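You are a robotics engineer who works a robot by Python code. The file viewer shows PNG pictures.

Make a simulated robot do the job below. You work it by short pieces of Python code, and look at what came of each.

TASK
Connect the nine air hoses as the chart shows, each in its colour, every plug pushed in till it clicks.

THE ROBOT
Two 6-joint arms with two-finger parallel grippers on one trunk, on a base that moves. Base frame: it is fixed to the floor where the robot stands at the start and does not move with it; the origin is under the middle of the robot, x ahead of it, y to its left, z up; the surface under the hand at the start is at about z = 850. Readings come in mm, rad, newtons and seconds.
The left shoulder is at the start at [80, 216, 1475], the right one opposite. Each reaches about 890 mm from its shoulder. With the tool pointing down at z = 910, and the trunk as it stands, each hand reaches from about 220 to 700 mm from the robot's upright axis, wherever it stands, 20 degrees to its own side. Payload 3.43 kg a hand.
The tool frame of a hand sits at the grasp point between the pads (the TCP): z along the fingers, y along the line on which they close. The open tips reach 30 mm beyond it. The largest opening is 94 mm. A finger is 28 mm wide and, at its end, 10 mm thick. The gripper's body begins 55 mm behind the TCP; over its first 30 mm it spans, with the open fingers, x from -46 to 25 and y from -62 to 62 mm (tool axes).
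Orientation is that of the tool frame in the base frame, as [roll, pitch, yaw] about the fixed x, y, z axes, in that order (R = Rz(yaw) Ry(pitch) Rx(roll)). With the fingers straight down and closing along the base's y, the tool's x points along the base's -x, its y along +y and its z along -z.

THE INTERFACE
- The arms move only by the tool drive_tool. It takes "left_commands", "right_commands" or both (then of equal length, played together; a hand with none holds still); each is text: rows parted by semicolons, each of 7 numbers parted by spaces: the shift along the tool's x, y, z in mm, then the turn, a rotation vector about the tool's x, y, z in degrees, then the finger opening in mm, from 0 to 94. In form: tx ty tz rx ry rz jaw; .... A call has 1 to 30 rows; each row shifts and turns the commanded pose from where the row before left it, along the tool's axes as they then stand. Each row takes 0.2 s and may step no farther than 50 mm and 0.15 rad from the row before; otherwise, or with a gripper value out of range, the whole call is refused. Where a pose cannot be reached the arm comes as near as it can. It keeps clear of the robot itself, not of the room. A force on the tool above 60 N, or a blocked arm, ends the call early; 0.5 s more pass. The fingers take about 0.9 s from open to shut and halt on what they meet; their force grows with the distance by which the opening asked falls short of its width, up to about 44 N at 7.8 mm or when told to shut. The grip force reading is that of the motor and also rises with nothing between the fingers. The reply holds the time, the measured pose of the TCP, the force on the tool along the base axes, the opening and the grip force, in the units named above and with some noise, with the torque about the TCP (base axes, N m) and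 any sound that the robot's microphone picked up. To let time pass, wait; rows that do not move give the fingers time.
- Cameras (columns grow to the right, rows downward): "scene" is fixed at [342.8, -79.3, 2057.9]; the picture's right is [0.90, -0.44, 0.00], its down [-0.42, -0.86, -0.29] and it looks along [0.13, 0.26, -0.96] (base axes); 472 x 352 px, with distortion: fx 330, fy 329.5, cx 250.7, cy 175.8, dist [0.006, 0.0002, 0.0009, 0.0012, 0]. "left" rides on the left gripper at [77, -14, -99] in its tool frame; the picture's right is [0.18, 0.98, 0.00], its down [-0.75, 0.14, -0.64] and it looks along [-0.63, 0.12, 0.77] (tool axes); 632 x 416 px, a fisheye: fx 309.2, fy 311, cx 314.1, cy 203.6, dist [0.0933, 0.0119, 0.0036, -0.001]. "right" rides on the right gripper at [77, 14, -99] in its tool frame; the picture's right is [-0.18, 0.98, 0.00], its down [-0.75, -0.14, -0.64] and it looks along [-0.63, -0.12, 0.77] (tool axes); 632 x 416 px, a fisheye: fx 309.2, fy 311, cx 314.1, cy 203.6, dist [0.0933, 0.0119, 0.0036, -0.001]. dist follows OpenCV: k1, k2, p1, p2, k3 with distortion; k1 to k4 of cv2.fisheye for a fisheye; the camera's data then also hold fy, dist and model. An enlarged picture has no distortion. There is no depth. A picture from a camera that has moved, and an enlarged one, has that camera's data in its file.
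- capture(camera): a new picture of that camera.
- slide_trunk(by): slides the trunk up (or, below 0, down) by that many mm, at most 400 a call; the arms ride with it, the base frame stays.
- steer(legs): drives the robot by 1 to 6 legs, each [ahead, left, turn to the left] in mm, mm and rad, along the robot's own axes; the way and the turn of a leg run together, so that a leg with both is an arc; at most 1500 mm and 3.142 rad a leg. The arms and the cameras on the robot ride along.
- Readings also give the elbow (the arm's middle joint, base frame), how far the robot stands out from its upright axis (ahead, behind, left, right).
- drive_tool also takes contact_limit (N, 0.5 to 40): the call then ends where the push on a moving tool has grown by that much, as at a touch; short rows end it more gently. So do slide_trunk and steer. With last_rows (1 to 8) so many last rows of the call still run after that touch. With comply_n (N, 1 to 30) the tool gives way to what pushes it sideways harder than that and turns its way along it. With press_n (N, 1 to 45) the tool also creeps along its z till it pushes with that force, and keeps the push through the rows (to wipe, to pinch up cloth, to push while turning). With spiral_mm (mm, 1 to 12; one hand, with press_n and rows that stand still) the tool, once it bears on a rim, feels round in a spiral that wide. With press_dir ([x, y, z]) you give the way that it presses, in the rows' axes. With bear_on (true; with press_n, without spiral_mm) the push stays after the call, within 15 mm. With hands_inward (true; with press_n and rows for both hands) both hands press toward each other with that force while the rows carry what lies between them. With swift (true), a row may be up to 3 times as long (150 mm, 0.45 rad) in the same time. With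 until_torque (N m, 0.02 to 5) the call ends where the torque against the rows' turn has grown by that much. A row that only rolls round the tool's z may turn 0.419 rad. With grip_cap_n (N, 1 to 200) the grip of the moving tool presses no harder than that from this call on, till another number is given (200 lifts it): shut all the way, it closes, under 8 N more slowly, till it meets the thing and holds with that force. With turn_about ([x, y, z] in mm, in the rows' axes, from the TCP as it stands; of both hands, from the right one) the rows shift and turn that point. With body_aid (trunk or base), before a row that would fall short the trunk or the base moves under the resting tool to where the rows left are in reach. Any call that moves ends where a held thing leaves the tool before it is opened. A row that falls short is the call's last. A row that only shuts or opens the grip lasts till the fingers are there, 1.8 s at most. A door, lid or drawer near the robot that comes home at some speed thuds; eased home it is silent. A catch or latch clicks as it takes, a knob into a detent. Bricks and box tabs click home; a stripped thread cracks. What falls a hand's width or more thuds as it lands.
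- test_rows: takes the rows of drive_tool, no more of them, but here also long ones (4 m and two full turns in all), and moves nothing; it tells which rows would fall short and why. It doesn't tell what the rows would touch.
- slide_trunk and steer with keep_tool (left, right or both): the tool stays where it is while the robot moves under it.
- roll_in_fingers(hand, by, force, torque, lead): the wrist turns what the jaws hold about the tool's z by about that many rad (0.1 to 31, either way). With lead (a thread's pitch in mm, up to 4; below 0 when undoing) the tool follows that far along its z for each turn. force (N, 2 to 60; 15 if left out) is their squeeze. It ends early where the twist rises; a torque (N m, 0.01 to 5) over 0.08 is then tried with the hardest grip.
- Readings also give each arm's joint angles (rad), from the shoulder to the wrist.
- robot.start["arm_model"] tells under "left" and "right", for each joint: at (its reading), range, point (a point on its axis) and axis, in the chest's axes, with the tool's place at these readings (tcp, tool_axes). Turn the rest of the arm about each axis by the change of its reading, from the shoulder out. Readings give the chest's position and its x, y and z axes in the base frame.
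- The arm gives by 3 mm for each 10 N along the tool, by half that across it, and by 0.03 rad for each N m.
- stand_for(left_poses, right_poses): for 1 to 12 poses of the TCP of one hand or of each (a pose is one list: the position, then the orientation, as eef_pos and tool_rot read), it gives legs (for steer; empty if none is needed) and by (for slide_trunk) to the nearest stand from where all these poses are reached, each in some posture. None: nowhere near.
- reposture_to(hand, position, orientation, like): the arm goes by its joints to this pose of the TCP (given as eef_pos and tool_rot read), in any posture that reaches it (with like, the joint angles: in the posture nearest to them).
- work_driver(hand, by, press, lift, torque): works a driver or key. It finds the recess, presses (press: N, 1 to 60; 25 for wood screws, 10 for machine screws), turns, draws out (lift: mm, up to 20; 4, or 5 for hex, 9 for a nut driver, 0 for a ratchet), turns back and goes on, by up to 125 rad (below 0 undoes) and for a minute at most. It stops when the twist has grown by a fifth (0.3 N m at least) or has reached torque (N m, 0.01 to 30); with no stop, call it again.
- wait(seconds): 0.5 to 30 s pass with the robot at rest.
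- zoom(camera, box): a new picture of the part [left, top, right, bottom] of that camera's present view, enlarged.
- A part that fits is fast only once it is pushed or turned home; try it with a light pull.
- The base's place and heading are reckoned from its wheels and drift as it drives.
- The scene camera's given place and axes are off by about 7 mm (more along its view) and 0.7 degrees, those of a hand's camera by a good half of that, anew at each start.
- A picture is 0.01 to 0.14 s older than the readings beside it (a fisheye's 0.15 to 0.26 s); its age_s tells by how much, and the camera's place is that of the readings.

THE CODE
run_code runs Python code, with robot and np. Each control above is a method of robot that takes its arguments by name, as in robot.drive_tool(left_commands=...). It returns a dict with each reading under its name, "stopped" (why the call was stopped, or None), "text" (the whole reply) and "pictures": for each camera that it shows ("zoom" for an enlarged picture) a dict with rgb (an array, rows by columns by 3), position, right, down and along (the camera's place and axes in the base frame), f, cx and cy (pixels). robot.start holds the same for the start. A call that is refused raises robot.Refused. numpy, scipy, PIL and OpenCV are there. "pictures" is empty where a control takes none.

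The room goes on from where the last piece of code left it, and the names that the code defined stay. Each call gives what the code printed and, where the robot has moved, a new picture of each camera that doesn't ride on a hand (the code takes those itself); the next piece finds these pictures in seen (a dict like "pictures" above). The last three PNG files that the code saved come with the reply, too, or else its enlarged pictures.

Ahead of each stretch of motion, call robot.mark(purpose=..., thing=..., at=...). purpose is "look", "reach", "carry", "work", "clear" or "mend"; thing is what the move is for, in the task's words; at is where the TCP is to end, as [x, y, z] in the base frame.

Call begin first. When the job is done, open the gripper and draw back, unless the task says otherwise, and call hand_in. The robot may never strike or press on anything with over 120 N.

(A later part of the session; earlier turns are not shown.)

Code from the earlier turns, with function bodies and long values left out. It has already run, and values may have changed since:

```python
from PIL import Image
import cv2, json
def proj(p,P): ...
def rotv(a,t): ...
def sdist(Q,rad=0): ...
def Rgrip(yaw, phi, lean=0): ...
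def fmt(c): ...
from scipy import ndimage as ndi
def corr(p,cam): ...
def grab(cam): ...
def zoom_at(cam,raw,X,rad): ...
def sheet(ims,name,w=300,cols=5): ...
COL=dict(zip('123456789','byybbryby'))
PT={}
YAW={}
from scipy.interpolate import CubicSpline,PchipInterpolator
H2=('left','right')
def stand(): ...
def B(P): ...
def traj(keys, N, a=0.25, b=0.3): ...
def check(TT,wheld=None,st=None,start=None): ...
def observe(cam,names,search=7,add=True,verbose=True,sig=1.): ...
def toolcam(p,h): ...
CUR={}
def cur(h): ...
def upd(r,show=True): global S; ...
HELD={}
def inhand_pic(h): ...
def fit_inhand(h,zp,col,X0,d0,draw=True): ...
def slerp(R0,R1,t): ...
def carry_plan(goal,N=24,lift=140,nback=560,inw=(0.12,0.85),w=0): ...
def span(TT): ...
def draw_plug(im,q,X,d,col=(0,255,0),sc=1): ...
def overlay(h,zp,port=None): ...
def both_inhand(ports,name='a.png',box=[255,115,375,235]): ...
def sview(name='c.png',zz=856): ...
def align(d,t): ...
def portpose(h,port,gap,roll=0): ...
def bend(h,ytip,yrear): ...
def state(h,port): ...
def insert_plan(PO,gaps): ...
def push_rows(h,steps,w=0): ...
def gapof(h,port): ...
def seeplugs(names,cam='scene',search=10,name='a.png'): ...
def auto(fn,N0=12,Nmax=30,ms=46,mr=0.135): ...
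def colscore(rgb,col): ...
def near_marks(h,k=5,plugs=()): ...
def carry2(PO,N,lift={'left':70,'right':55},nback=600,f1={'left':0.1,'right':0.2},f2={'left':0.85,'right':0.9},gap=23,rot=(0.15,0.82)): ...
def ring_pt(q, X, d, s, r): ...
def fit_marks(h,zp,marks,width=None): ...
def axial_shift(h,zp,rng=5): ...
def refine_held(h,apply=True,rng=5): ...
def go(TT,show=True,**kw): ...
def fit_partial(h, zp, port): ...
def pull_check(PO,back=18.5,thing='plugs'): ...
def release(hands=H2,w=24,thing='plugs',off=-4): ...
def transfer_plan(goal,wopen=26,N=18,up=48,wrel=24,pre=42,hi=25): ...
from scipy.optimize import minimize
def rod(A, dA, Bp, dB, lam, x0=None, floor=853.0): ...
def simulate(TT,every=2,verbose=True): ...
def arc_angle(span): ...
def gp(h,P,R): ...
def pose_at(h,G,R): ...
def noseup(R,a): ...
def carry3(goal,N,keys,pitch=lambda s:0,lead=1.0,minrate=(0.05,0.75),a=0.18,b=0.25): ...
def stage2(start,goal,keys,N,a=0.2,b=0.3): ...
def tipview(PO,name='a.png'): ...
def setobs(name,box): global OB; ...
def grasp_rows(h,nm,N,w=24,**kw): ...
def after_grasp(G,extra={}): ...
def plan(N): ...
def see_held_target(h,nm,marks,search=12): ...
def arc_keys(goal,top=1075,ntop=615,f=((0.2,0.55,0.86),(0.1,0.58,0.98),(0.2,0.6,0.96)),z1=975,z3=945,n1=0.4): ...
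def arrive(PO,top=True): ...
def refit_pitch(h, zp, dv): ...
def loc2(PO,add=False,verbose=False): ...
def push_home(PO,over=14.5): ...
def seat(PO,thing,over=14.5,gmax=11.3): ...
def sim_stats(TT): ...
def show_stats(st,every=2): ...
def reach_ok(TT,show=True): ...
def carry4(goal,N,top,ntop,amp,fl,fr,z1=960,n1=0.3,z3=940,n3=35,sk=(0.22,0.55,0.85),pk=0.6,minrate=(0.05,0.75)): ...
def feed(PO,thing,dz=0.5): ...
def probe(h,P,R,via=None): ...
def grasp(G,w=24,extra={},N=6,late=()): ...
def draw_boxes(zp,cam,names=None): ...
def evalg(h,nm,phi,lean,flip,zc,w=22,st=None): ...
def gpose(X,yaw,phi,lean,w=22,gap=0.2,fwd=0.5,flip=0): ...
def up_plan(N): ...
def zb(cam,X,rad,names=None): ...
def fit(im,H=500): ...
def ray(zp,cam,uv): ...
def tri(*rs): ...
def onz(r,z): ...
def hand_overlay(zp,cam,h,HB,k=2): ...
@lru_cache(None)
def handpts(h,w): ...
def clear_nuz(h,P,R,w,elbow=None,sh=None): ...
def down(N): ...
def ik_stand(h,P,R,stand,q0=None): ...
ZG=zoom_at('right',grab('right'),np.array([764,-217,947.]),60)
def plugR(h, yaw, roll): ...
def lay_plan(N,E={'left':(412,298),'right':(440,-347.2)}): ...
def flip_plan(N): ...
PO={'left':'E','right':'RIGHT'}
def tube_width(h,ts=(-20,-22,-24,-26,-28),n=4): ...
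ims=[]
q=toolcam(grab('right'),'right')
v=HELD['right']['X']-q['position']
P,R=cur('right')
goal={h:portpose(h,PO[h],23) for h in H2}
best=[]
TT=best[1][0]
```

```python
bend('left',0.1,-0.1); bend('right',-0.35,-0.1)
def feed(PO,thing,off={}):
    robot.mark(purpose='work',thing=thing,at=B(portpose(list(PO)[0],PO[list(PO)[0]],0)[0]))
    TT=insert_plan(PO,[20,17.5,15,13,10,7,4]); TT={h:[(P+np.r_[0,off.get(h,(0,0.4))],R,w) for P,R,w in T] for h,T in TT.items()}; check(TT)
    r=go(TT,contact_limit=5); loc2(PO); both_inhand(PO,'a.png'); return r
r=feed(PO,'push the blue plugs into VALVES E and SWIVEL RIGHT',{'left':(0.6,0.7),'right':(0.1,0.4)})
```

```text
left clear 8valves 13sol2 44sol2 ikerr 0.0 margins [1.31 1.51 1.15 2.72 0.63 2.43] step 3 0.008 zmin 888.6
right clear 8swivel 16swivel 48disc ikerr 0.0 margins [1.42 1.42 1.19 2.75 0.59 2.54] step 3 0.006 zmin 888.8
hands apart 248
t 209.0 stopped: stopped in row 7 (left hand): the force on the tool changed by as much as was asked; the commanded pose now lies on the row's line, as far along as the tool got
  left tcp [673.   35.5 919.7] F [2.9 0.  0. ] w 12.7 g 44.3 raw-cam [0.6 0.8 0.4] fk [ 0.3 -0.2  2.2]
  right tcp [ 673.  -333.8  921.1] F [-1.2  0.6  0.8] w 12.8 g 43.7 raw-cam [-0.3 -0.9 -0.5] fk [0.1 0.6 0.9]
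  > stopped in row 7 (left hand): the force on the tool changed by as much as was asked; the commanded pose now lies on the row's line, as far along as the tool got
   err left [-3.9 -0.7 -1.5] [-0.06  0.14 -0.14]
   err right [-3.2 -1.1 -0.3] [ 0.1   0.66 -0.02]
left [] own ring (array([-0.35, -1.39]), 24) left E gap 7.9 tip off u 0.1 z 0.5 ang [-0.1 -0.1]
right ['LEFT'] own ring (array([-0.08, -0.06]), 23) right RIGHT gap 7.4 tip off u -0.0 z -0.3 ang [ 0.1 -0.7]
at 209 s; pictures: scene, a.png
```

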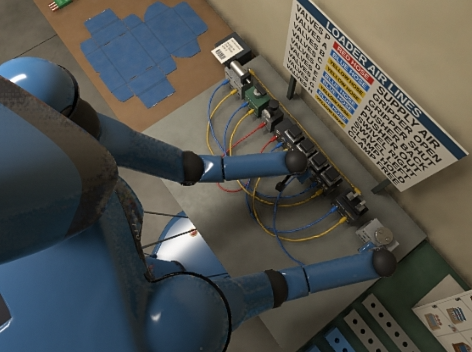

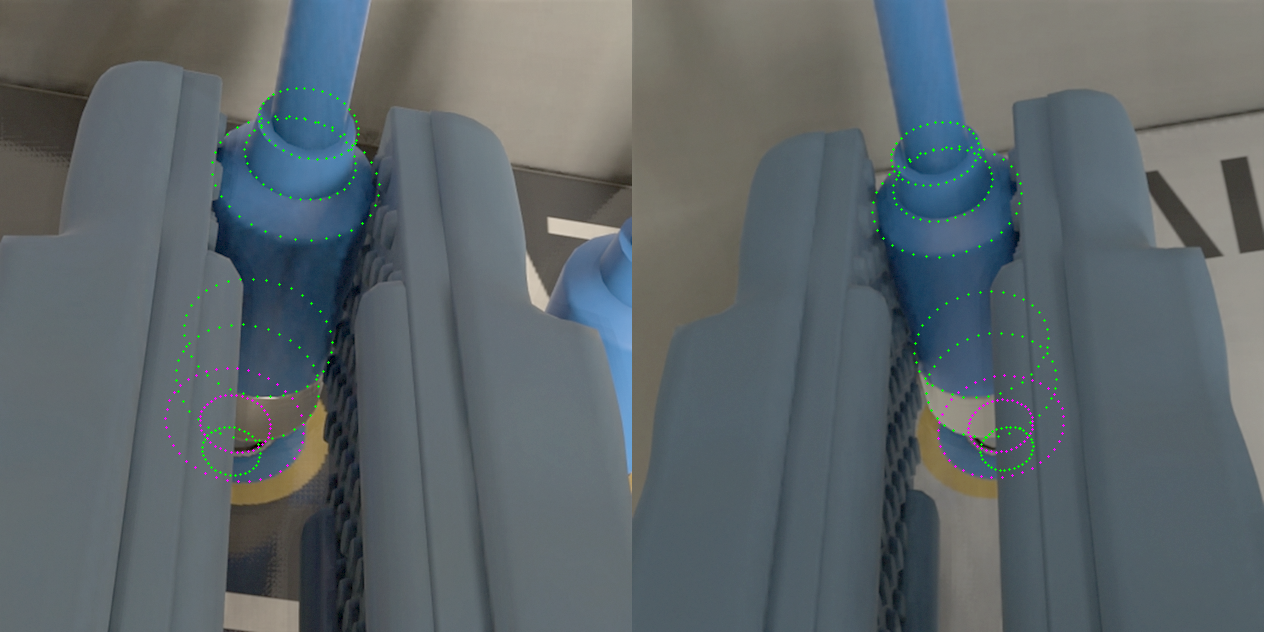

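```python
ok=seat(PO,'blue plugs',over=15); print(ok)
```

```text
t 210.9 stopped: None
  left tcp [681.7  36.  920.6] F [-24.   -1.1   1.3] w 12.7 g 43.9 raw-cam [-0.7  1.  -0.4] fk [-0.8 -1.   1.1]
  right tcp [ 681.5 -334.3  921.8] F [-20.4   0.9  -0.1] w 12.8 g 44.4 raw-cam [-0.6 -0.2 -1.3] fk [-1.1  0.9 -1. ]
  > left_mean force: [-22.98, -5.32, 1.26]
  > right_mean force: [-19.05, -2.98, 0.34]
  > heard: snap, snap
   err left [-14.2   0.1  -0.5] [ 0.41  1.42 -0.09]
   err right [-14.   -1.5   0.7] [ 0.28  0.52 -0.21]
left [] own ring None left E gap -0.2 tip off u 0.4 z -0.9 ang [-0.1 -1.6]
right ['LEFT'] own ring None right RIGHT gap -0.5 tip off u -0.3 z -0.2 ang [-0.1 -1.3]
snaps 2
t 212.2 stopped: None
  left tcp [681.2  35.2 921.4] F [ 4.  -0.4  0.5] w 12.7 g 44.0 raw-cam [-1.1 -0.2 -0.6] fk [-1.1 -0.8 -0.2]
  right tcp [ 681.  -333.5  920.8] F [ 5.2 -1.4 -0.5] w 12.8 g 43.5 raw-cam [ 0.1 -0.1  0.3] fk [-1.  -0.4 -0.1]
  > left_mean force: [3.5, 0.62, 0.87]
  > right_mean force: [4.57, -0.55, -0.61]
   err left [18.4 -0.7  0.8] [-0.28 -1.49  0.24]
   err right [18.8 -0.3 -0.8] [-0.39 -1.52 -0.08]
left [] own ring None left E gap -0.3 tip off u -0.3 z 0.9 ang [ 0.1 -0.1]
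right ['LEFT'] own ring None right RIGHT gap -0.8 tip off u -0.1 z -0.3 ang [-0.1  0.3]
{'left': np.float64(3.5536379143435064), 'right': np.float64(4.373638610224637)}
True
at 212 s; pictures: scene, a.png
```

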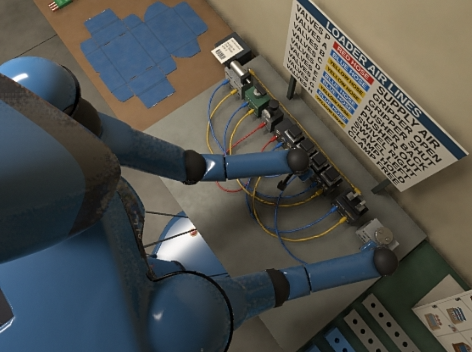

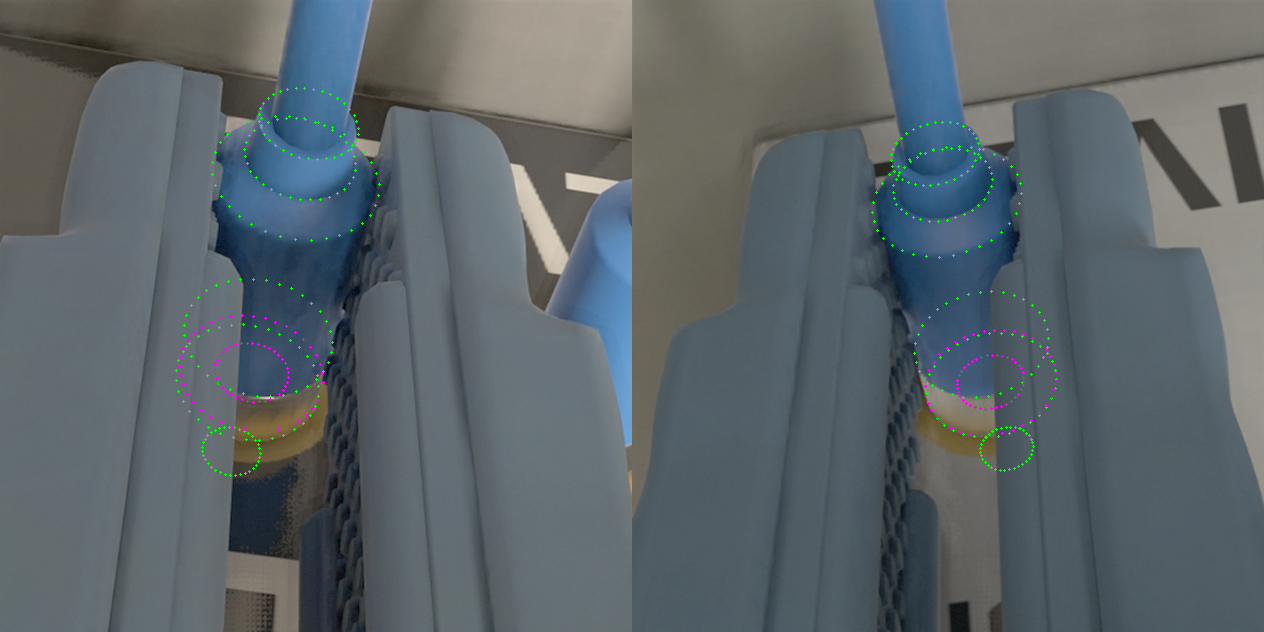

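```python
print('flange',onz(ray(ZG,'right',(172,165)),853),'device corner',onz(ray(ZG,'right',(277,324)),947),onz(ray(ZG,'right',(550,300)),947), 'base',onz(ray(ZG,'right',(245,100)),850))
def wrist_overlay(h):
    P,R=cur(h); wc=P-205*R[:,2]; zp=zoom_at('scene',grab('scene'),wc-np.array([0,0,30]),70); q=corr(zp,'scene'); im=np.ascontiguousarray(zp['rgb'].copy())
    v=wc-q['position']; v/=np.linalg.norm(v); a=np.cross(v,[1,0,0]); a/=np.linalg.norm(a); b=np.cross(v,a); t=np.linspace(0,2*np.pi,60)[:,None]
    for rr,c in ((34,(0,255,0)),(44,(255,0,255))):
        for p in proj(q,wc+rr*(np.cos(t)*a+np.sin(t)*b)): cv2.circle(im,(int(p[0]),int(p[1])),1,c,-1)
    return im
Image.fromarray(np.hstack([fit(wrist_overlay(h),520) for h in H2])).save('a.png')
seeplugs(['2L'],name=None); o,_=observe('scene',['2R'],search=10,add=False)
```

```text
flange [ 789.7 -194.   853. ] device corner [ 766.1 -217.2  947. ] [ 709.  -218.4  947. ] base [ 765.5 -213.2  850. ]
scene 2L [814.7 502.1 857.2] d [ 0.  -0.1  0. ] yaw 90.1 e 0.21 
scene 2R [ 816.1 -144.6  857.5] d [-6.9  2.4  0. ] yaw -87.9 e 0.78 BAD
at 212 s; pictures: a.png
```

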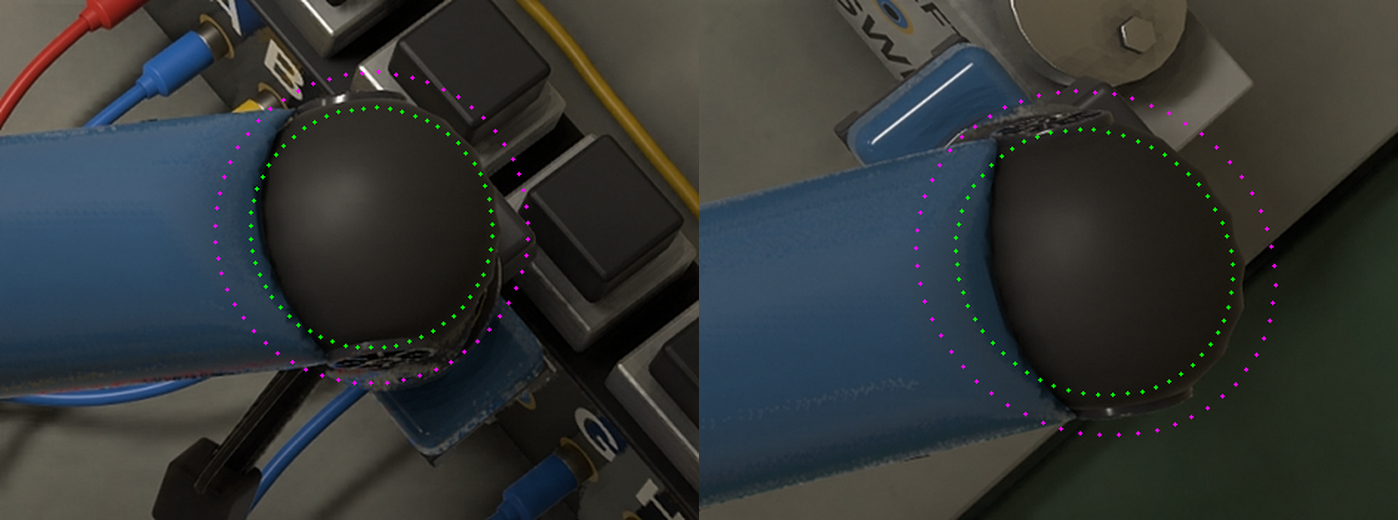

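```python
setobs('chart',[[853,862],[-231,369],[1022,1362]]); setobs('flange',[[763,788],[-196,-140],[850,862]])
def clear_nuz(h,P,R,w,elbow=None,sh=None):
    f,b=handpts(h,int(round(w)))
    df=sdist(f@R.T+P); db=sdist(b@R.T+P); wc=P-205*R[:,2]
    Q=[P-t*R[:,2] for t in(112,124,136,148,160,175,190)]+[wc]; rad=[35.5]*7+[39]
    if elbow is not None: Q+=list(np.linspace(wc,elbow,12)[1:]); rad+=[38]*10+[48]
    return df,db,sdist(np.array(Q),np.array(rad))
PT['2R']=np.array([816.,-145.3,857.2]); YAW['2R']=np.radians(-89.3)
def Gpose(G,yaw,phi,lean,dep=26.7): R=Rgrip(yaw,phi,lean); return np.array(G,float)-dep*R[:,2],R
for dz in (0,10,20,30,40,55,70,85,100,130,200):
    out=[]
    for lean in (4,6,8,10,12,15,18):
        b=max(((min(x[0] for x in clear_nuz('right',*Gpose((n,-145+min(dz,50)*0.1,857.2+dz),-90,9,lean),16)),n) for n in np.arange(800,846,1.)))
        out.append(f'{lean}: {b[0]:.1f}@{b[1]:.0f}')
    print('R',dz,out)
for dz in (0,20,40,60,80,100,130,200):
    out=[]
    for lean in (2,0,-3,-6,-10,-14):
        b=max(((min(x[0] for x in clear_nuz('left',*Gpose((n,502-min(dz,50)*0.06,857.2+dz),90,15,lean),16)),n) for n in np.arange(790,846,2.)))
        out.append(f'{lean}: {b[0]:.1f}@{b[1]:.0f}')
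    print('L',dz,out)
```

```text
R 0 ['4: 5.2@823', '6: 6.6@828', '8: 7.4@832', '10: 8.9@837', '12: 9.8@841', '15: 9.3@845', '18: 4.4@845']
R 10 ['4: 5.4@823', '6: 6.6@827', '8: 7.8@831', '10: 8.7@835', '12: 9.4@840', '15: 10.2@845', '18: 5.0@845']
R 20 ['4: 6.8@821', '6: 6.8@825', '8: 6.8@830', '10: 6.1@831', '12: 6.0@834', '15: 6.8@839', '18: 7.7@845']
R 30 ['4: 4.0@813', '6: 4.6@817', '8: 5.1@821', '10: 5.9@825', '12: 6.5@829', '15: 6.4@835', '18: 7.4@841']
R 40 ['4: 3.7@812', '6: 4.6@816', '8: 5.1@820', '10: 5.2@824', '12: 5.9@827', '15: 6.5@833', '18: 6.9@838']
R 55 ['4: 6.7@808', '6: 6.7@812', '8: 6.3@815', '10: 5.1@819', '12: 4.8@823', '15: 5.1@828', '18: 5.5@833']
R 70 ['4: 5.5@806', '6: 5.2@809', '8: 5.3@813', '10: 5.4@816', '12: 4.8@819', '15: 5.1@824', '18: 4.9@828']
R 85 ['4: 7.6@803', '6: 6.6@807', '8: 5.7@811', '10: 5.6@814', '12: 5.5@817', '15: 5.2@821', '18: 5.4@826']
R 100 ['4: 11.0@800', '6: 13.8@800', '8: 16.7@800', '10: 16.1@803', '12: 13.9@808', '15: 10.6@816', '18: 8.5@823']
R 130 ['4: 11.0@800', '6: 13.8@800', '8: 16.7@800', '10: 19.6@800', '12: 22.5@800', '15: 24.0@803', '18: 24.8@806']
R 200 ['4: 11.0@800', '6: 13.8@800', '8: 16.7@800', '10: 19.6@800', '12: 22.5@800', '15: 27.0@800', '18: 31.6@800']
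L 0 ['2: 20.0@836', '0: 20.0@840', '-3: 20.0@844', '-6: 20.0@844', '-10: 15.9@844', '-14: 9.7@844']
L 20 ['2: 21.2@834', '0: 21.2@838', '-3: 21.1@842', '-6: 20.1@844', '-10: 19.3@844', '-14: 11.7@844']
L 40 ['2: 8.7@812', '0: 9.6@814', '-3: 10.6@820', '-6: 10.9@826', '-10: 11.4@834', '-14: 12.7@840']
L 60 ['2: 8.2@810', '0: 9.6@814', '-3: 9.6@818', '-6: 10.9@824', '-10: 11.5@830', '-14: 11.2@836']
L 80 ['2: 17.8@802', '0: 18.0@806', '-3: 15.8@812', '-6: 14.0@818', '-10: 12.9@826', '-14: 12.2@832']
L 100 ['2: 18.8@800', '0: 20.4@802', '-3: 22.5@806', '-6: 24.2@808', '-10: 25.3@814', '-14: 24.3@820']
L 130 ['2: 21.8@798', '0: 24.0@800', '-3: 25.8@802', '-6: 27.1@806', '-10: 29.3@810', '-14: 31.5@814']
L 200 ['2: 29.8@790', '0: 34.0@790', '-3: 38.5@790', '-6: 43.1@790', '-10: 49.3@790', '-14: 55.6@790']
at 212 s; pictures: none, as the robot has not moved
```

```python
def onu(r,u): c,d=r; return (c+d*(u-c[1])/d[1]).round(1)
SG=zoom_at('scene',grab('scene'),np.array([740,-140,975.]),55)
Image.fromarray(np.hstack([fit(SG['rgb'],702),fit(draw_boxes(SG,'scene',['grip','griptop','gripjaw','sol','sol2','valves']),702)])[:,100:1750]).save('a.png')
print(onz(ray(ZG,'right',(324,352)),947),onz(ray(ZG,'right',(490,340)),947))
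for u in (-207,-205): print(u,onu(ray(ZG,'right',(337,418)),u),onu(ray(ZG,'right',(507,406)),u))
Image.fromarray(np.clip((SG['rgb']/255.)**0.55*255,0,255).astype(np.uint8)).resize((1416,1053),Image.LANCZOS).save('b.png'); print(SG['rgb'].shape)
```

```text
[ 755.  -205.9  947. ] [ 718.4 -206.2  947. ]
-207 [ 755.1 -207.   966.8] [ 720.2 -207.   966. ]
-205 [ 754.8 -205.   965.4] [ 719.4 -205.   964.7]
(351, 472, 3)
at 212 s; pictures: a.png, b.png
```

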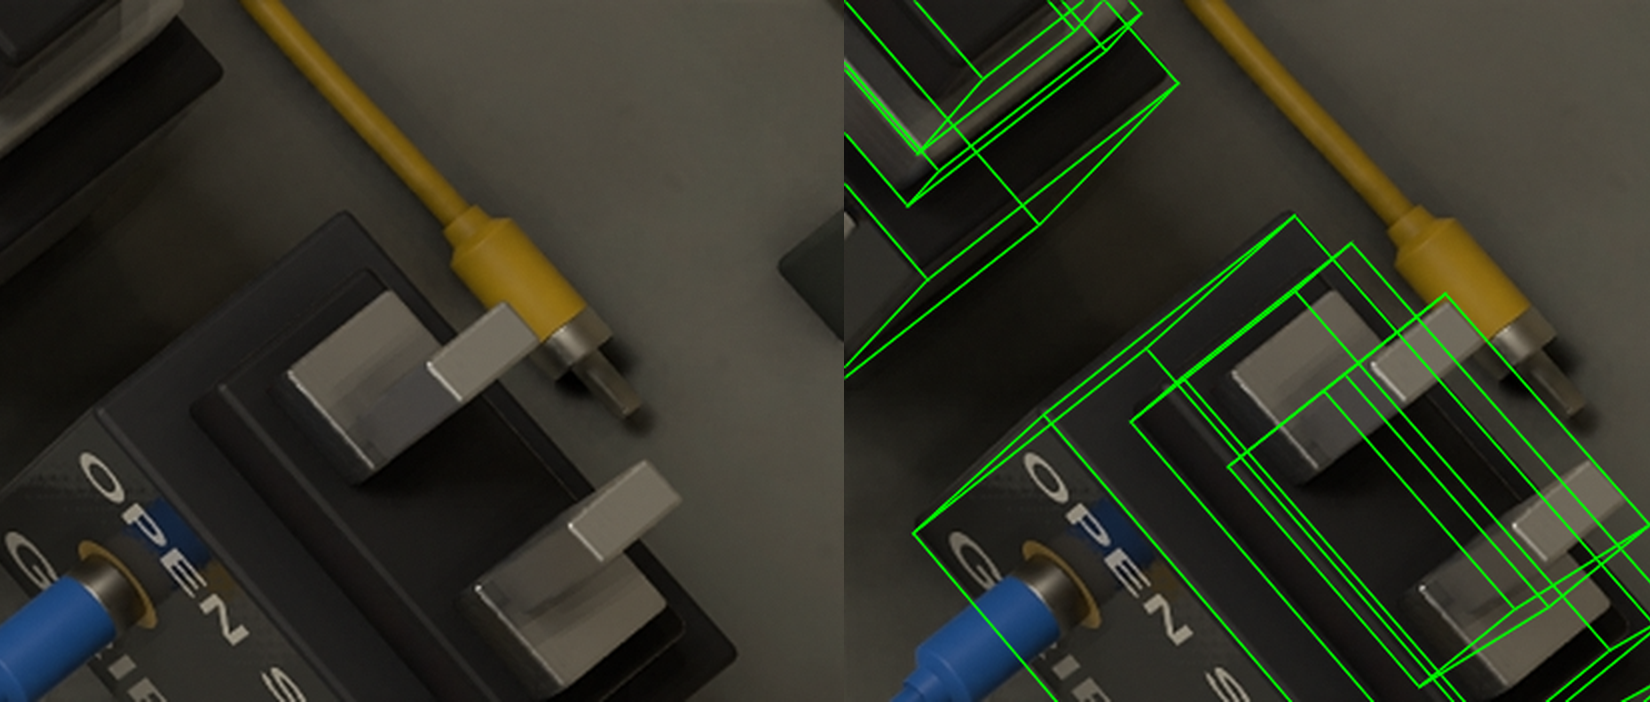

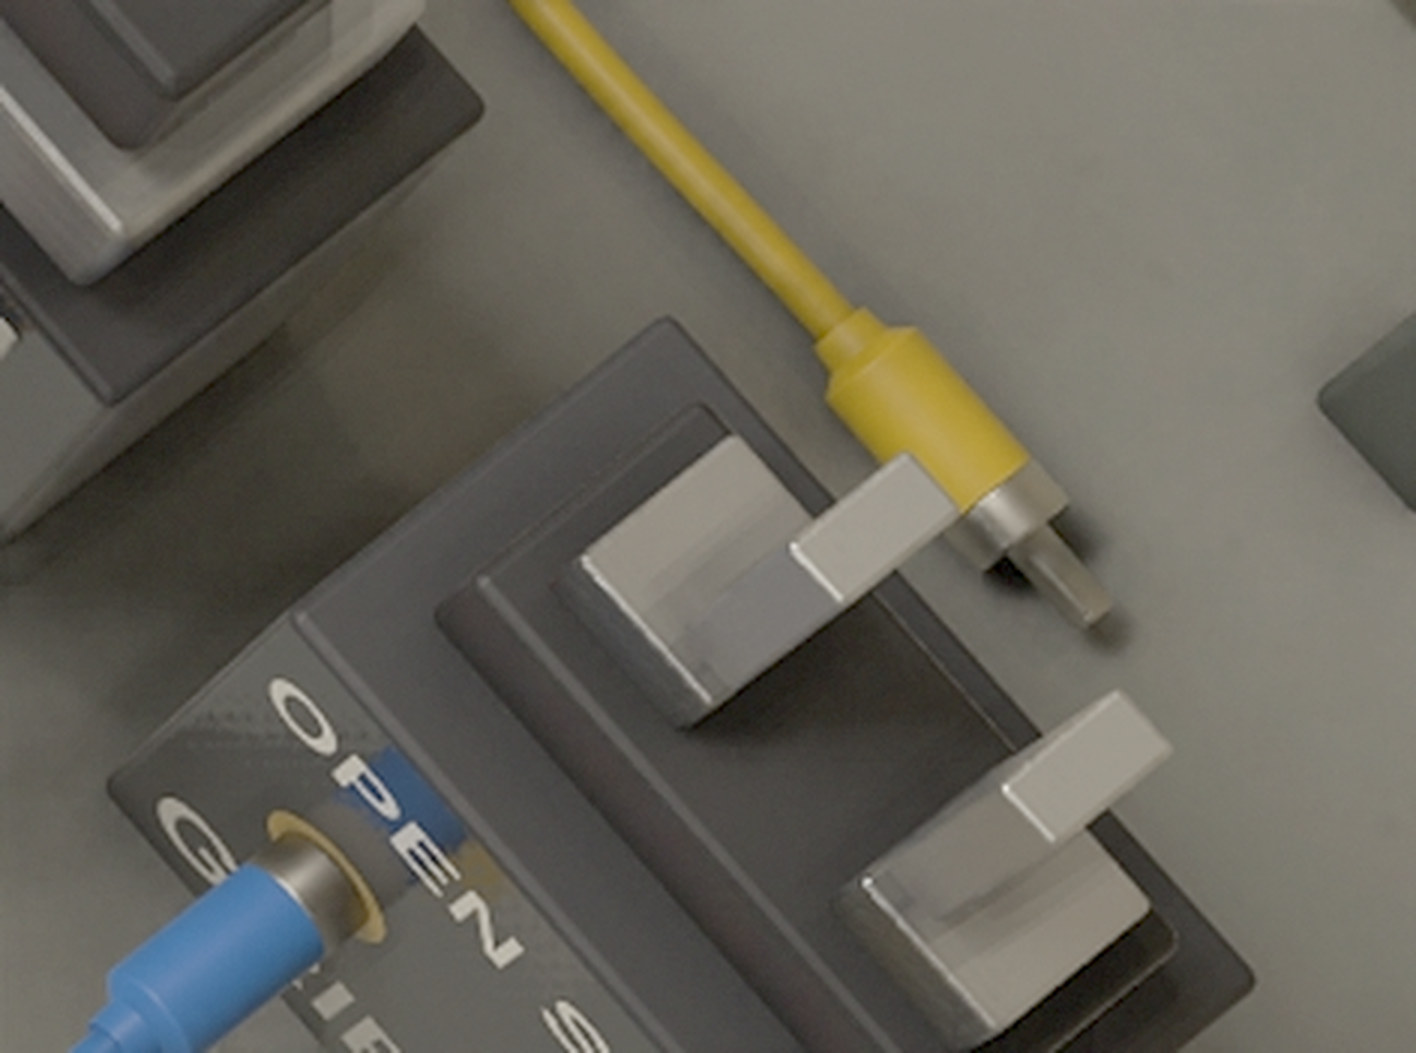

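```python
def symz(p1,p2,k=3):
    r1,r2=ray(SG,'scene',np.array(p1)/k),ray(SG,'scene',np.array(p2)/k); z=min(np.arange(930,1040,0.5),key=lambda z:abs((onz(r1,z)[0]+onz(r2,z)[0])/2-735)); return onz(r1,z),onz(r2,z)
for nm,a,b in (('body',(668,314),(293,612)),('top',(703,403),(478,575)),('jawbase',(733,435),(580,558)),('jaw',(905,453),(790,545)),('jaw2',(1172,748),(1053,842)),('valves',(487,108),(110,405))): print(nm,symz(a,b))
setobs('grip',[[705.9,764],[-217,-117],[850,947]]); setobs('griptop',[[716.5,753.5],[-207,-127],[947,967]]); setobs('jawbase',[[722,748],[-200,-134],[966,980]]); setobs('gripjaw',[[726,744.5],[-192,-144],[966,1017]])
for dz in (0,10,20,30,40,55,70,85,100,130):
    out=[]
    for du in (0,8,16,24):
        b=max(((min(x[0] for x in clear_nuz('right',*Gpose((n,-145+du,857.2+dz),-90,9,lean),16)),n,lean) for n in np.arange(798,840,1.) for lean in (5,8,11)))
        out.append(f'du{du}: {b[0]:.1f}@{b[1]:.0f},{b[2]}')
    print('R',dz,out)
```

```text
body (array([ 764. , -116.8,  947. ]), array([ 706.1, -116.9,  947. ]))
top (array([ 751.8, -127.4,  967.5]), array([ 718.2, -126.8,  967.5]))
jawbase (array([ 746.5, -132.3,  981. ]), array([ 723.5, -132.4,  981. ]))
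jaw (array([ 743.3, -145.4, 1022. ]), array([ 726.7, -145.4, 1022. ]))
jaw2 (array([ 743.4, -186.3, 1023. ]), array([ 726.5, -186.1, 1023. ]))
valves (array([764.2, -85.7, 946.5]), array([705.8, -85.8, 946.5]))
R 0 ['du0: 9.2@839,11', 'du8: 9.2@839,11', 'du16: 9.2@839,11', 'du24: 9.2@839,11']
R 10 ['du0: 8.9@837,11', 'du8: 8.9@837,11', 'du16: 8.9@837,11', 'du24: 9.0@837,11']
R 20 ['du0: 6.8@830,8', 'du8: 7.3@823,5', 'du16: 7.3@823,5', 'du24: 6.8@830,8']
R 30 ['du0: 7.5@825,11', 'du8: 7.5@825,11', 'du16: 7.7@825,11', 'du24: 6.7@826,11']
R 40 ['du0: 7.4@823,11', 'du8: 7.6@811,5', 'du16: 7.7@811,5', 'du24: 8.0@817,8']
R 55 ['du0: 7.9@809,5', 'du8: 7.9@809,5', 'du16: 8.8@812,8', 'du24: 12.4@803,5']
R 70 ['du0: 6.6@807,5', 'du8: 6.6@807,5', 'du16: 7.9@815,11', 'du24: 12.4@810,11']
R 85 ['du0: 6.9@805,5', 'du8: 7.4@805,5', 'du16: 8.2@804,5', 'du24: 13.1@799,5']
R 100 ['du0: 15.2@801,8', 'du8: 16.4@800,8', 'du16: 17.6@799,8', 'du24: 18.5@802,11']
R 130 ['du0: 23.1@798,11', 'du8: 23.1@798,11', 'du16: 23.1@798,11', 'du24: 23.1@798,11']
at 212 s; pictures: none, as the robot has not moved
```

```python
setobs('griptop',[[717.5,752.5],[-207,-126.5],[947,968]]); setobs('jawbase',[[723,747],[-200,-132],[966,981.5]]); setobs('gripjaw',[[726,744],[-187,-145],[966,1023.5]]); setobs('valves',[[705.9,764.2],[-86,222],[850,947]])
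DZS=np.array([0,12,25,40,55,70,85,100.])
def rpose(G,lean,up,h):
    yaw,phi,dep=(-89.5,9,26.7) if h=='right' else (90,15,26.8)
    R=noseup(Rgrip(yaw,phi,lean),up); return np.array(G,float)-dep*R[:,2],R
COR={'right':dict(u=-145.3+np.array([0,2,5,9,12,13,13,13.]),up=np.array([0,2,5,8,10,11,11,11.]),lean=np.array([6.5,7,7.5,8,8.5,9.5,11,13])),
     'left':dict(u=502.1+np.array([0,1,2,3,3,3,3,3.]),up=np.array([0,0,0,0,0,1,3,5.]),lean=np.array([1,0.5,-0.5,-1.5,-3,-5,-7.5,-10]))}
for h in H2:
    c=COR[h]; c['n']=[]; c['m']=[]
    for i,dz in enumerate(DZS):
        b=max(((min(x[0] for x in clear_nuz(h,*rpose((n,c['u'][i],857.2+dz),c['lean'][i],c['up'][i],h),16)),n) for n in np.arange(796,836,1.)))
        c['n'].append(b[1]); c['m'].append(round(float(b[0]),1))
    print(h,c['n'],c['m'])
```

```text
left [np.float64(835.0), np.float64(835.0), np.float64(835.0), np.float64(817.0), np.float64(819.0), np.float64(821.0), np.float64(819.0), np.float64(812.0)] [19.9, 18.9, 17.9, 10.1, 10.3, 10.9, 15.0, 24.6]
right [np.float64(829.0), np.float64(829.0), np.float64(819.0), np.float64(817.0), np.float64(815.0), np.float64(811.0), np.float64(806.0), np.float64(804.0)] [6.8, 7.2, 6.8, 7.6, 6.5, 9.1, 13.9, 18.5]
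at 212 s; pictures: none, as the robot has not moved
```

```python
COR['right']['n']=np.array([828.5,826.5,820.3,816.8,814,810,806,803]); COR['left']['n']=np.array([818,818,817,816.3,816,816,813,808.])
def cpose(h,dz):
    c=COR[h]; f=lambda k:float(PchipInterpolator(DZS,c[k])(dz)); return rpose((f('n'),f('u'),857.2+dz),f('lean'),f('up'),h)
stn=(122.5,79.3,-0.0046)
for h in H2:
    print(h,[(int(dz),fmt(clear_nuz(h,*cpose(h,dz),16 if h=='left' else 46))) for dz in np.arange(0,101,6.)])
    for zc in (1290,1305,1320):
        o=[ik_stand(h,*cpose(h,dz),(*stn,zc)) for dz in (0,50,100)]; print('  zc',zc,[(round(float(e),1),round(float(q[2]),2),round(float(mg[4]),2)) for q,e,mg,el in o], fmt(clear_nuz(h,*cpose(h,0),16,o[0][3])))
    P,R=cpose(h,100); print('  ride',[fmt(clear_nuz(h,P+np.array([0,0,d]),R,30)) for d in (0,30,60,100,170)],P.round(0))
```

```text
left [(0, '29printer 8pusher 28cyl'), (6, '28printer 8pusher 28cyl'), (12, '28printer 7pusher 28cyl'), (18, '27printer 6pusher 28cyl'), (24, '27printer 8pusher 28cyl'), (30, '26printer 11cyl 29cyl'), (36, '26printer 10cyl 31cyl'), (42, '26printer 9cyl 34cyl'), (48, '26printer 8cyl 36cyl'), (54, '26printer 7cyl 39cyl'), (60, '26printer 7cyl 42cyl'), (66, '26printer 6cyl 45cyl'), (72, '26printer 7cyl 49cyl'), (78, '26printer 9cyl 51cyl'), (84, '26printer 13cyl 54cyl'), (90, '26printer 17cyl 57chart'), (96, '26printer 22cyl 59chart')]
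  zc 1290 [(0.0, 0.63, 0.46), (0.0, 0.92, 0.3), (0.0, 1.26, 0.22)] 29printer 8pusher 28cyl
  zc 1305 [(0.0, 0.55, 0.52), (0.0, 0.89, 0.34), (0.0, 1.24, 0.26)] 29printer 8pusher 28cyl
  zc 1320 [(0.0, 0.45, 0.6), (0.0, 0.85, 0.39), (0.0, 1.22, 0.29)] 29printer 8pusher 28cyl
  ride ['19pusher 14cyl 61chart', '23cyl 21cyl 61chart', '31cyl 29chart 61chart', '62cyl 29chart 61chart', '74wall 29chart 61chart'] [804. 496. 982.]
right [(0, '6flange 6grip 8chart'), (6, '6flange 6grip 9chart'), (12, '6flange 5grip 10chart'), (18, '9flange 3grip 13chart'), (24, '12flange 6grip 15chart'), (30, '17grip 7chart 17chart'), (36, '16grip 7griptop 18chart'), (42, '15grip 7grip 20chart'), (48, '13grip 7grip 21chart'), (54, '12grip 6grip 23chart'), (60, '11grip 6grip 25chart'), (66, '9grip 5grip 28chart'), (72, '8grip 4grip 30chart'), (78, '7grip 4grip 33chart'), (84, '6grip 9grip 36chart'), (90, '6grip 9griptop 39chart'), (96, '6grip 9griptop 42chart')]
  zc 1290 [(0.0, 0.97, 0.35), (0.0, 1.16, 0.21), (0.0, 1.39, 0.11)] 18postR 6grip 8chart
  zc 1305 [(0.0, 0.93, 0.4), (0.0, 1.14, 0.24), (0.0, 1.37, 0.14)] 18postR 6grip 8chart
  zc 1320 [(0.0, 0.89, 0.44), (0.0, 1.11, 0.28), (0.0, 1.35, 0.17)] 18postR 6grip 8chart
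  ride ['14grip 17griptop 44chart', '28griptop 20chart 44chart', '24chart 20chart 44chart', '24chart 20chart 44chart', '24chart 20chart 44chart'] [ 797. -123.  982.]
at 212 s; pictures: none, as the robot has not moved
```

```python
WR=lambda dz:float(np.interp(dz,[0,24,45,70],[46,46,34,24]))
fine=np.arange(0,101,4.); NF={}
for h in H2:
    c=COR[h]; f=lambda k,dz:float(PchipInterpolator(DZS,c[k])(dz)); ns=np.arange(796,834,0.5)
    Cm=np.array([[min(x[0] for x in clear_nuz(h,*rpose((n,f('u',dz),857.2+dz),f('lean',dz),f('up',dz),h),WR(dz) if h=='right' else 24)) for n in ns] for dz in fine])
    I=[lambda n,row=row:np.interp(n,ns,row) for row in Cm]; n0=PchipInterpolator(DZS,c['n'])(fine)
    def cost(n): m=np.array([i(x) for i,x in zip(I,n)]); return (np.maximum(10-m,0)**3).sum()+3*(np.diff(n,2)**2).sum()+0.05*((n-n0)**2).sum()+20*(n[0]-n0[0])**2
    n=minimize(cost,n0,method='Powell').x; NF[h]=n; print(h,n.round(1).tolist(),[round(float(i(x)),1) for i,x in zip(I,n)])
def cpose(h,dz):
    c=COR[h]; f=lambda k:float(PchipInterpolator(DZS,c[k])(dz)); return rpose((np.interp(dz,fine,NF[h]),f('u'),857.2+dz),f('lean'),f('up'),h)
DZ=168
W1={h:cpose(h,100) for h in H2}
def up_plan(N):
    TT={}
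    for h in H2:
        P0,R0=cur(h); P1,R1=W1[h]; P1=P1+np.array([0,0,DZ]); k1=P0-48*R0[:,2]+np.array([-8,0,0])
        k2=k1+np.array([0.14,0.38,0.50])*(P1-k1); k3=k1+np.array([0.55,0.72,0.78])*(P1-k1)
        Rm=rotv([0,1,0],-np.radians(5))@slerp(R0,R1,0.66)
        TT[h]=traj([(0,P0,R0,24),(0.08,None,R0,24),(0.12,k1,None,None),(0.46,k2,None,24),(0.67,None,Rm,24),(0.74,k3,None,24),(0.97,None,R1,24),(1,P1,R1,24)],N,0.14,0.25)
    return TT
TT=auto(up_plan); print(check(TT),reach_ok(TT))
for h in H2: print(h,np.array([t[0] for t in TT[h]]).round(0).tolist())
```

```text
left [818.3, 819.4, 820.2, 820.6, 820.7, 820.4, 819.8, 819.2, 818.5, 818.0, 817.7, 817.7, 817.9, 818.2, 818.7, 819.1, 819.4, 819.4, 819.0, 818.1, 816.8, 815.4, 813.9, 812.3, 810.7, 809.0] [8.2, 9.1, 9.7, 9.8, 9.6, 9.4, 10.3, 12.5, 12.4, 11.2, 10.1, 10.1, 10.0, 9.9, 9.9, 9.9, 9.8, 9.3, 9.2, 9.8, 11.2, 13.3, 16.0, 18.8, 19.8, 18.3]
right [829.3, 829.4, 829.1, 829.0, 828.7, 826.6, 821.2, 819.0, 818.5, 818.0, 817.5, 817.0, 817.0, 816.3, 815.0, 813.5, 812.0, 810.6, 809.4, 808.3, 807.3, 806.3, 805.4, 804.5, 803.6, 802.7] [6.6, 6.9, 7.0, 7.2, 7.2, 5.8, 5.5, 6.9, 7.2, 7.1, 7.6, 7.7, 7.1, 6.7, 6.4, 7.0, 7.0, 8.1, 9.9, 11.0, 12.5, 13.5, 14.9, 16.5, 16.9, 17.0]
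rows 19
left clear 8valves 13sol2 48sol2 ikerr 0.0 margins [1.29 1.39 0.73 2.55 0.2  1.72] step 45 0.11 zmin 896.4
right clear 8swivel 16swivel 44chart ikerr 0.0 margins [1.43 1.37 0.7  2.47 0.13 1.41] step 25 0.111 zmin 895.5
hands apart 231
every row is in reach
True True
left [[677.0, 35.0, 929.0], [666.0, 35.0, 948.0], [661.0, 35.0, 970.0], [662.0, 47.0, 989.0], [664.0, 75.0, 1007.0], [668.0, 113.0, 1023.0], [673.0, 154.0, 1038.0], [678.0, 194.0, 1053.0], [685.0, 228.0, 1066.0], [695.0, 263.0, 1078.0], [709.0, 298.0, 1089.0], [724.0, 332.0, 1099.0], [739.0, 366.0, 1110.0], [754.0, 397.0, 1120.0], [768.0, 428.0, 1129.0], [783.0, 456.0, 1138.0], [794.0, 477.0, 1144.0], [802.0, 491.0, 1149.0], [805.0, 496.0, 1150.0]]
right [[677.0, -333.0, 928.0], [666.0, -333.0, 947.0], [660.0, -333.0, 969.0], [661.0, -327.0, 988.0], [664.0, -315.0, 1006.0], [667.0, -298.0, 1022.0], [672.0, -279.0, 1038.0], [677.0, -261.0, 1052.0], [683.0, -245.0, 1065.0], [693.0, -229.0, 1077.0], [707.0, -213.0, 1088.0], [721.0, -198.0, 1099.0], [735.0, -182.0, 1109.0], [749.0, -168.0, 1119.0], [763.0, -154.0, 1129.0], [776.0, -142.0, 1137.0], [787.0, -132.0, 1144.0], [794.0, -125.0, 1148.0], [797.0, -123.0, 1150.0]]
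at 212 s; pictures: scene
```

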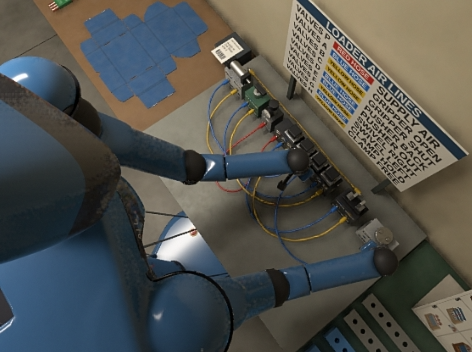

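```python
release(thing='blue plugs')
TT=auto(up_plan)
if check(TT) and reach_ok(TT):
    robot.mark(purpose='reach',thing='plugs of the yellow hose behind the valves',at=B(cpose('left',0)[0]))
    go(TT)
    Image.fromarray(np.vstack([np.hstack([grab(h)['rgb'] for h in H2]),np.hstack([draw_boxes(robot.zoom(camera=h,box=[120,0,512,258])['pictures']['zoom'],h) for h in H2])])).save('a.png')
    observe('left',['2L'],search=8,add=False); observe('right',['2R'],search=8,add=False)
    for h in H2: print(h,[fmt(clear_nuz(h,cur(h)[0]-np.array([0,0,d]),cur(h)[1],24)) for d in (0,84,130,168)])
```

```text
t 215.1 stopped: None
  left tcp [679.9  36.3 921.6] F [ 0.  -0.8  0.1] w 23.7 g 0.0 raw-cam [-0.4 -0.9 -0.6] fk [ 0.1 -0.2 -1.9]
  right tcp [ 680.6 -332.3  920.5] F [-0.2 -0.5 -0.3] w 23.8 g 0.0 raw-cam [-0.6 -0.3  0.2] fk [ 0.3 -0.1  0.1]
  > left_mean force: [0.36, 0.16, -0.29]
  > right_mean force: [0.27, 0.31, -0.01]
rows 19
left clear 9valves 14sol2 49sol2 ikerr 0.0 margins [1.29 1.39 0.73 2.55 0.2  1.72] step 45 0.11 zmin 896.5
right clear 9swivel 16swivel 44chart ikerr 0.0 margins [1.43 1.37 0.71 2.47 0.13 1.41] step 25 0.111 zmin 895.7
hands apart 231
every row is in reach
t 219.4 stopped: None
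  left tcp [ 805.1  493.7 1148. ] F [-0.4 -0.1 -0.2] w 23.7 g 0.1 raw-cam [-0.2 -0.3  0.7] fk [1.5 1.  1.3]
  right tcp [ 795.2 -123.8 1150.6] F [-0.5  0.3  0.2] w 23.8 g 0.1 raw-cam [-0.5 -0.1  0.1] fk [ 0.1  0.7 -1.3]
   err left [ 0.5 -2.2 -2. ] [0.19 0.   0.09]
   err right [-1.8 -0.6  0.9] [-0.03 -0.41  0.11]
left ['75wall 28chart 58chart', '50cyl 28chart 58chart', '29printer 28chart 58chart', '23pusher 18cyl 58chart']
right ['29chart 22chart 47chart', '29chart 22chart 47chart', '29gripjaw 22chart 47chart', '16grip 18gripjaw 47chart']
at 219 s; pictures: scene, a.png
```

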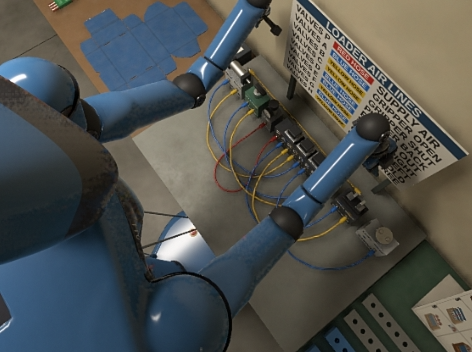

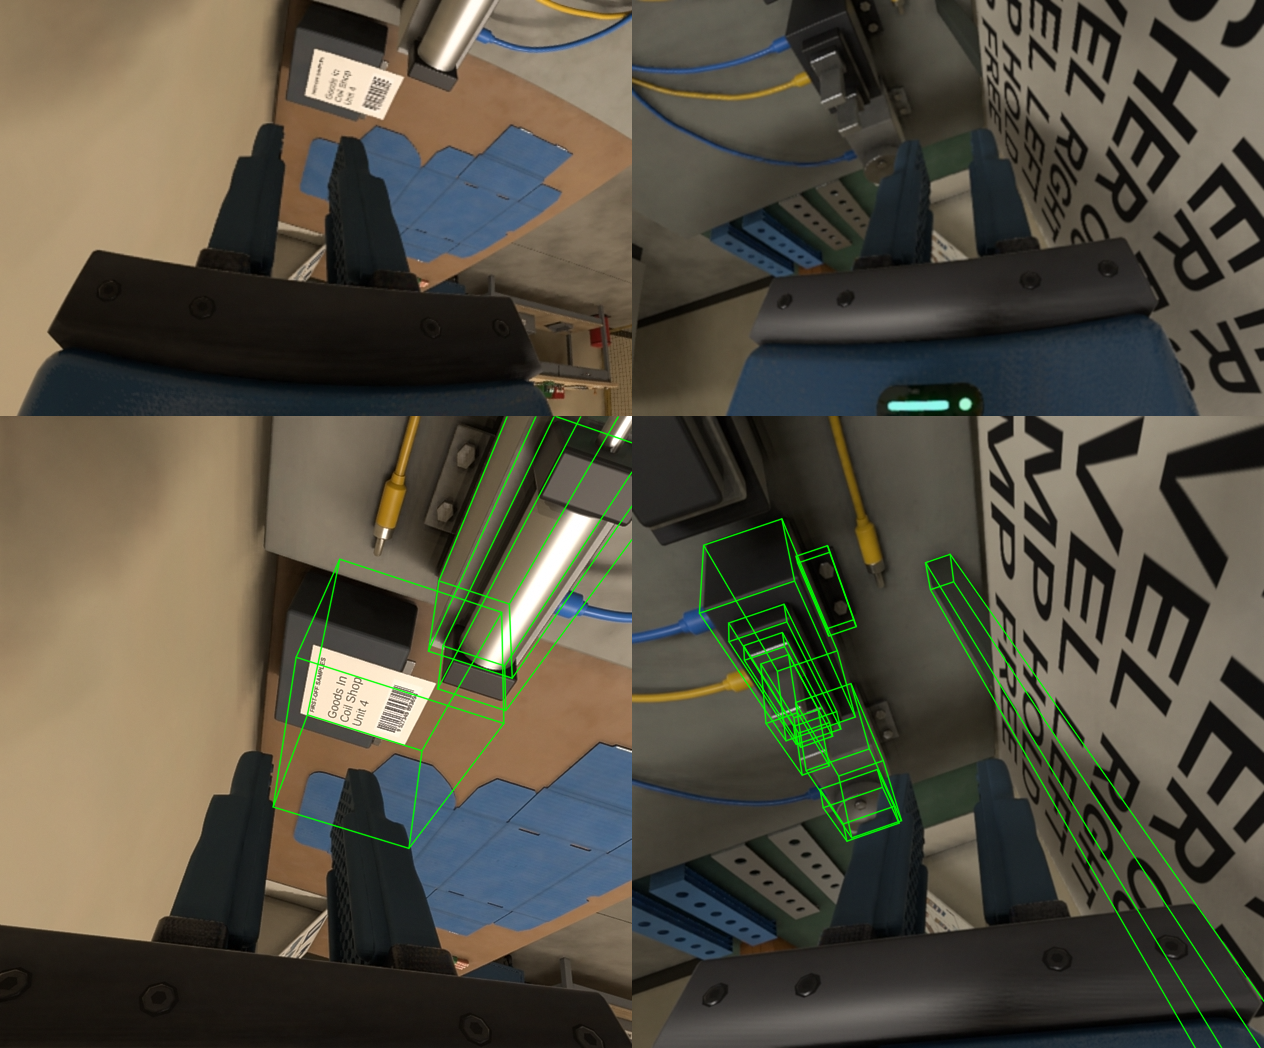

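```python
r=upd(robot.slide_trunk(by=-DZ)); print(stand())
ims=[]
for h,nm in (('left','2L'),('right','2R')):
    ob,im=observe(h,[nm],search=8,add=False); ims+=im
sheet(ims,'b.png')
ZG2=zoom_at('right',grab('right'),np.array([764,-130,947.]),45); ZC2=zoom_at('right',grab('right'),np.array([857,-185,950.]),80)
Image.fromarray(np.vstack([np.hstack([grab(h)['rgb'] for h in H2]),np.hstack([fit(np.clip((draw_boxes(z,'right')/255.)**0.6*255,0,255).astype(np.uint8),632)[:,:632] for z in (ZG2,ZC2)])])).save('a.png'); print(ZG2['rgb'].shape,ZC2['rgb'].shape)
```

```text
t 222.1 stopped: None
  left tcp [805.6 495.2 981.5] F [-0.7 -0.5 -0.5] w 23.7 g 0.1 raw-cam [ 0.4 -0.   0. ] fk [0.1 0.5 1. ]
  right tcp [ 794.1 -124.2  984.1] F [0.  0.2 0.3] w 23.8 g 0.1 raw-cam [0.5 0.4 0.1] fk [-0.4  1.5 -0.3]
(np.float64(121.81358589245716), np.float64(79.36970638739295), np.float64(-0.004631566579744987), np.float64(1304.4))
left 2L [813.7 502.3 857.2] d [-0.9  0.1  0. ] yaw 90.4 e 0.11 
right 2R [ 815.5 -145.4  857.2] d [-0.5 -0.1  0. ] yaw -89.9 e 0.07 
(632, 632, 3) (632, 632, 3)
at 222 s; pictures: scene, b.png, a.png
```

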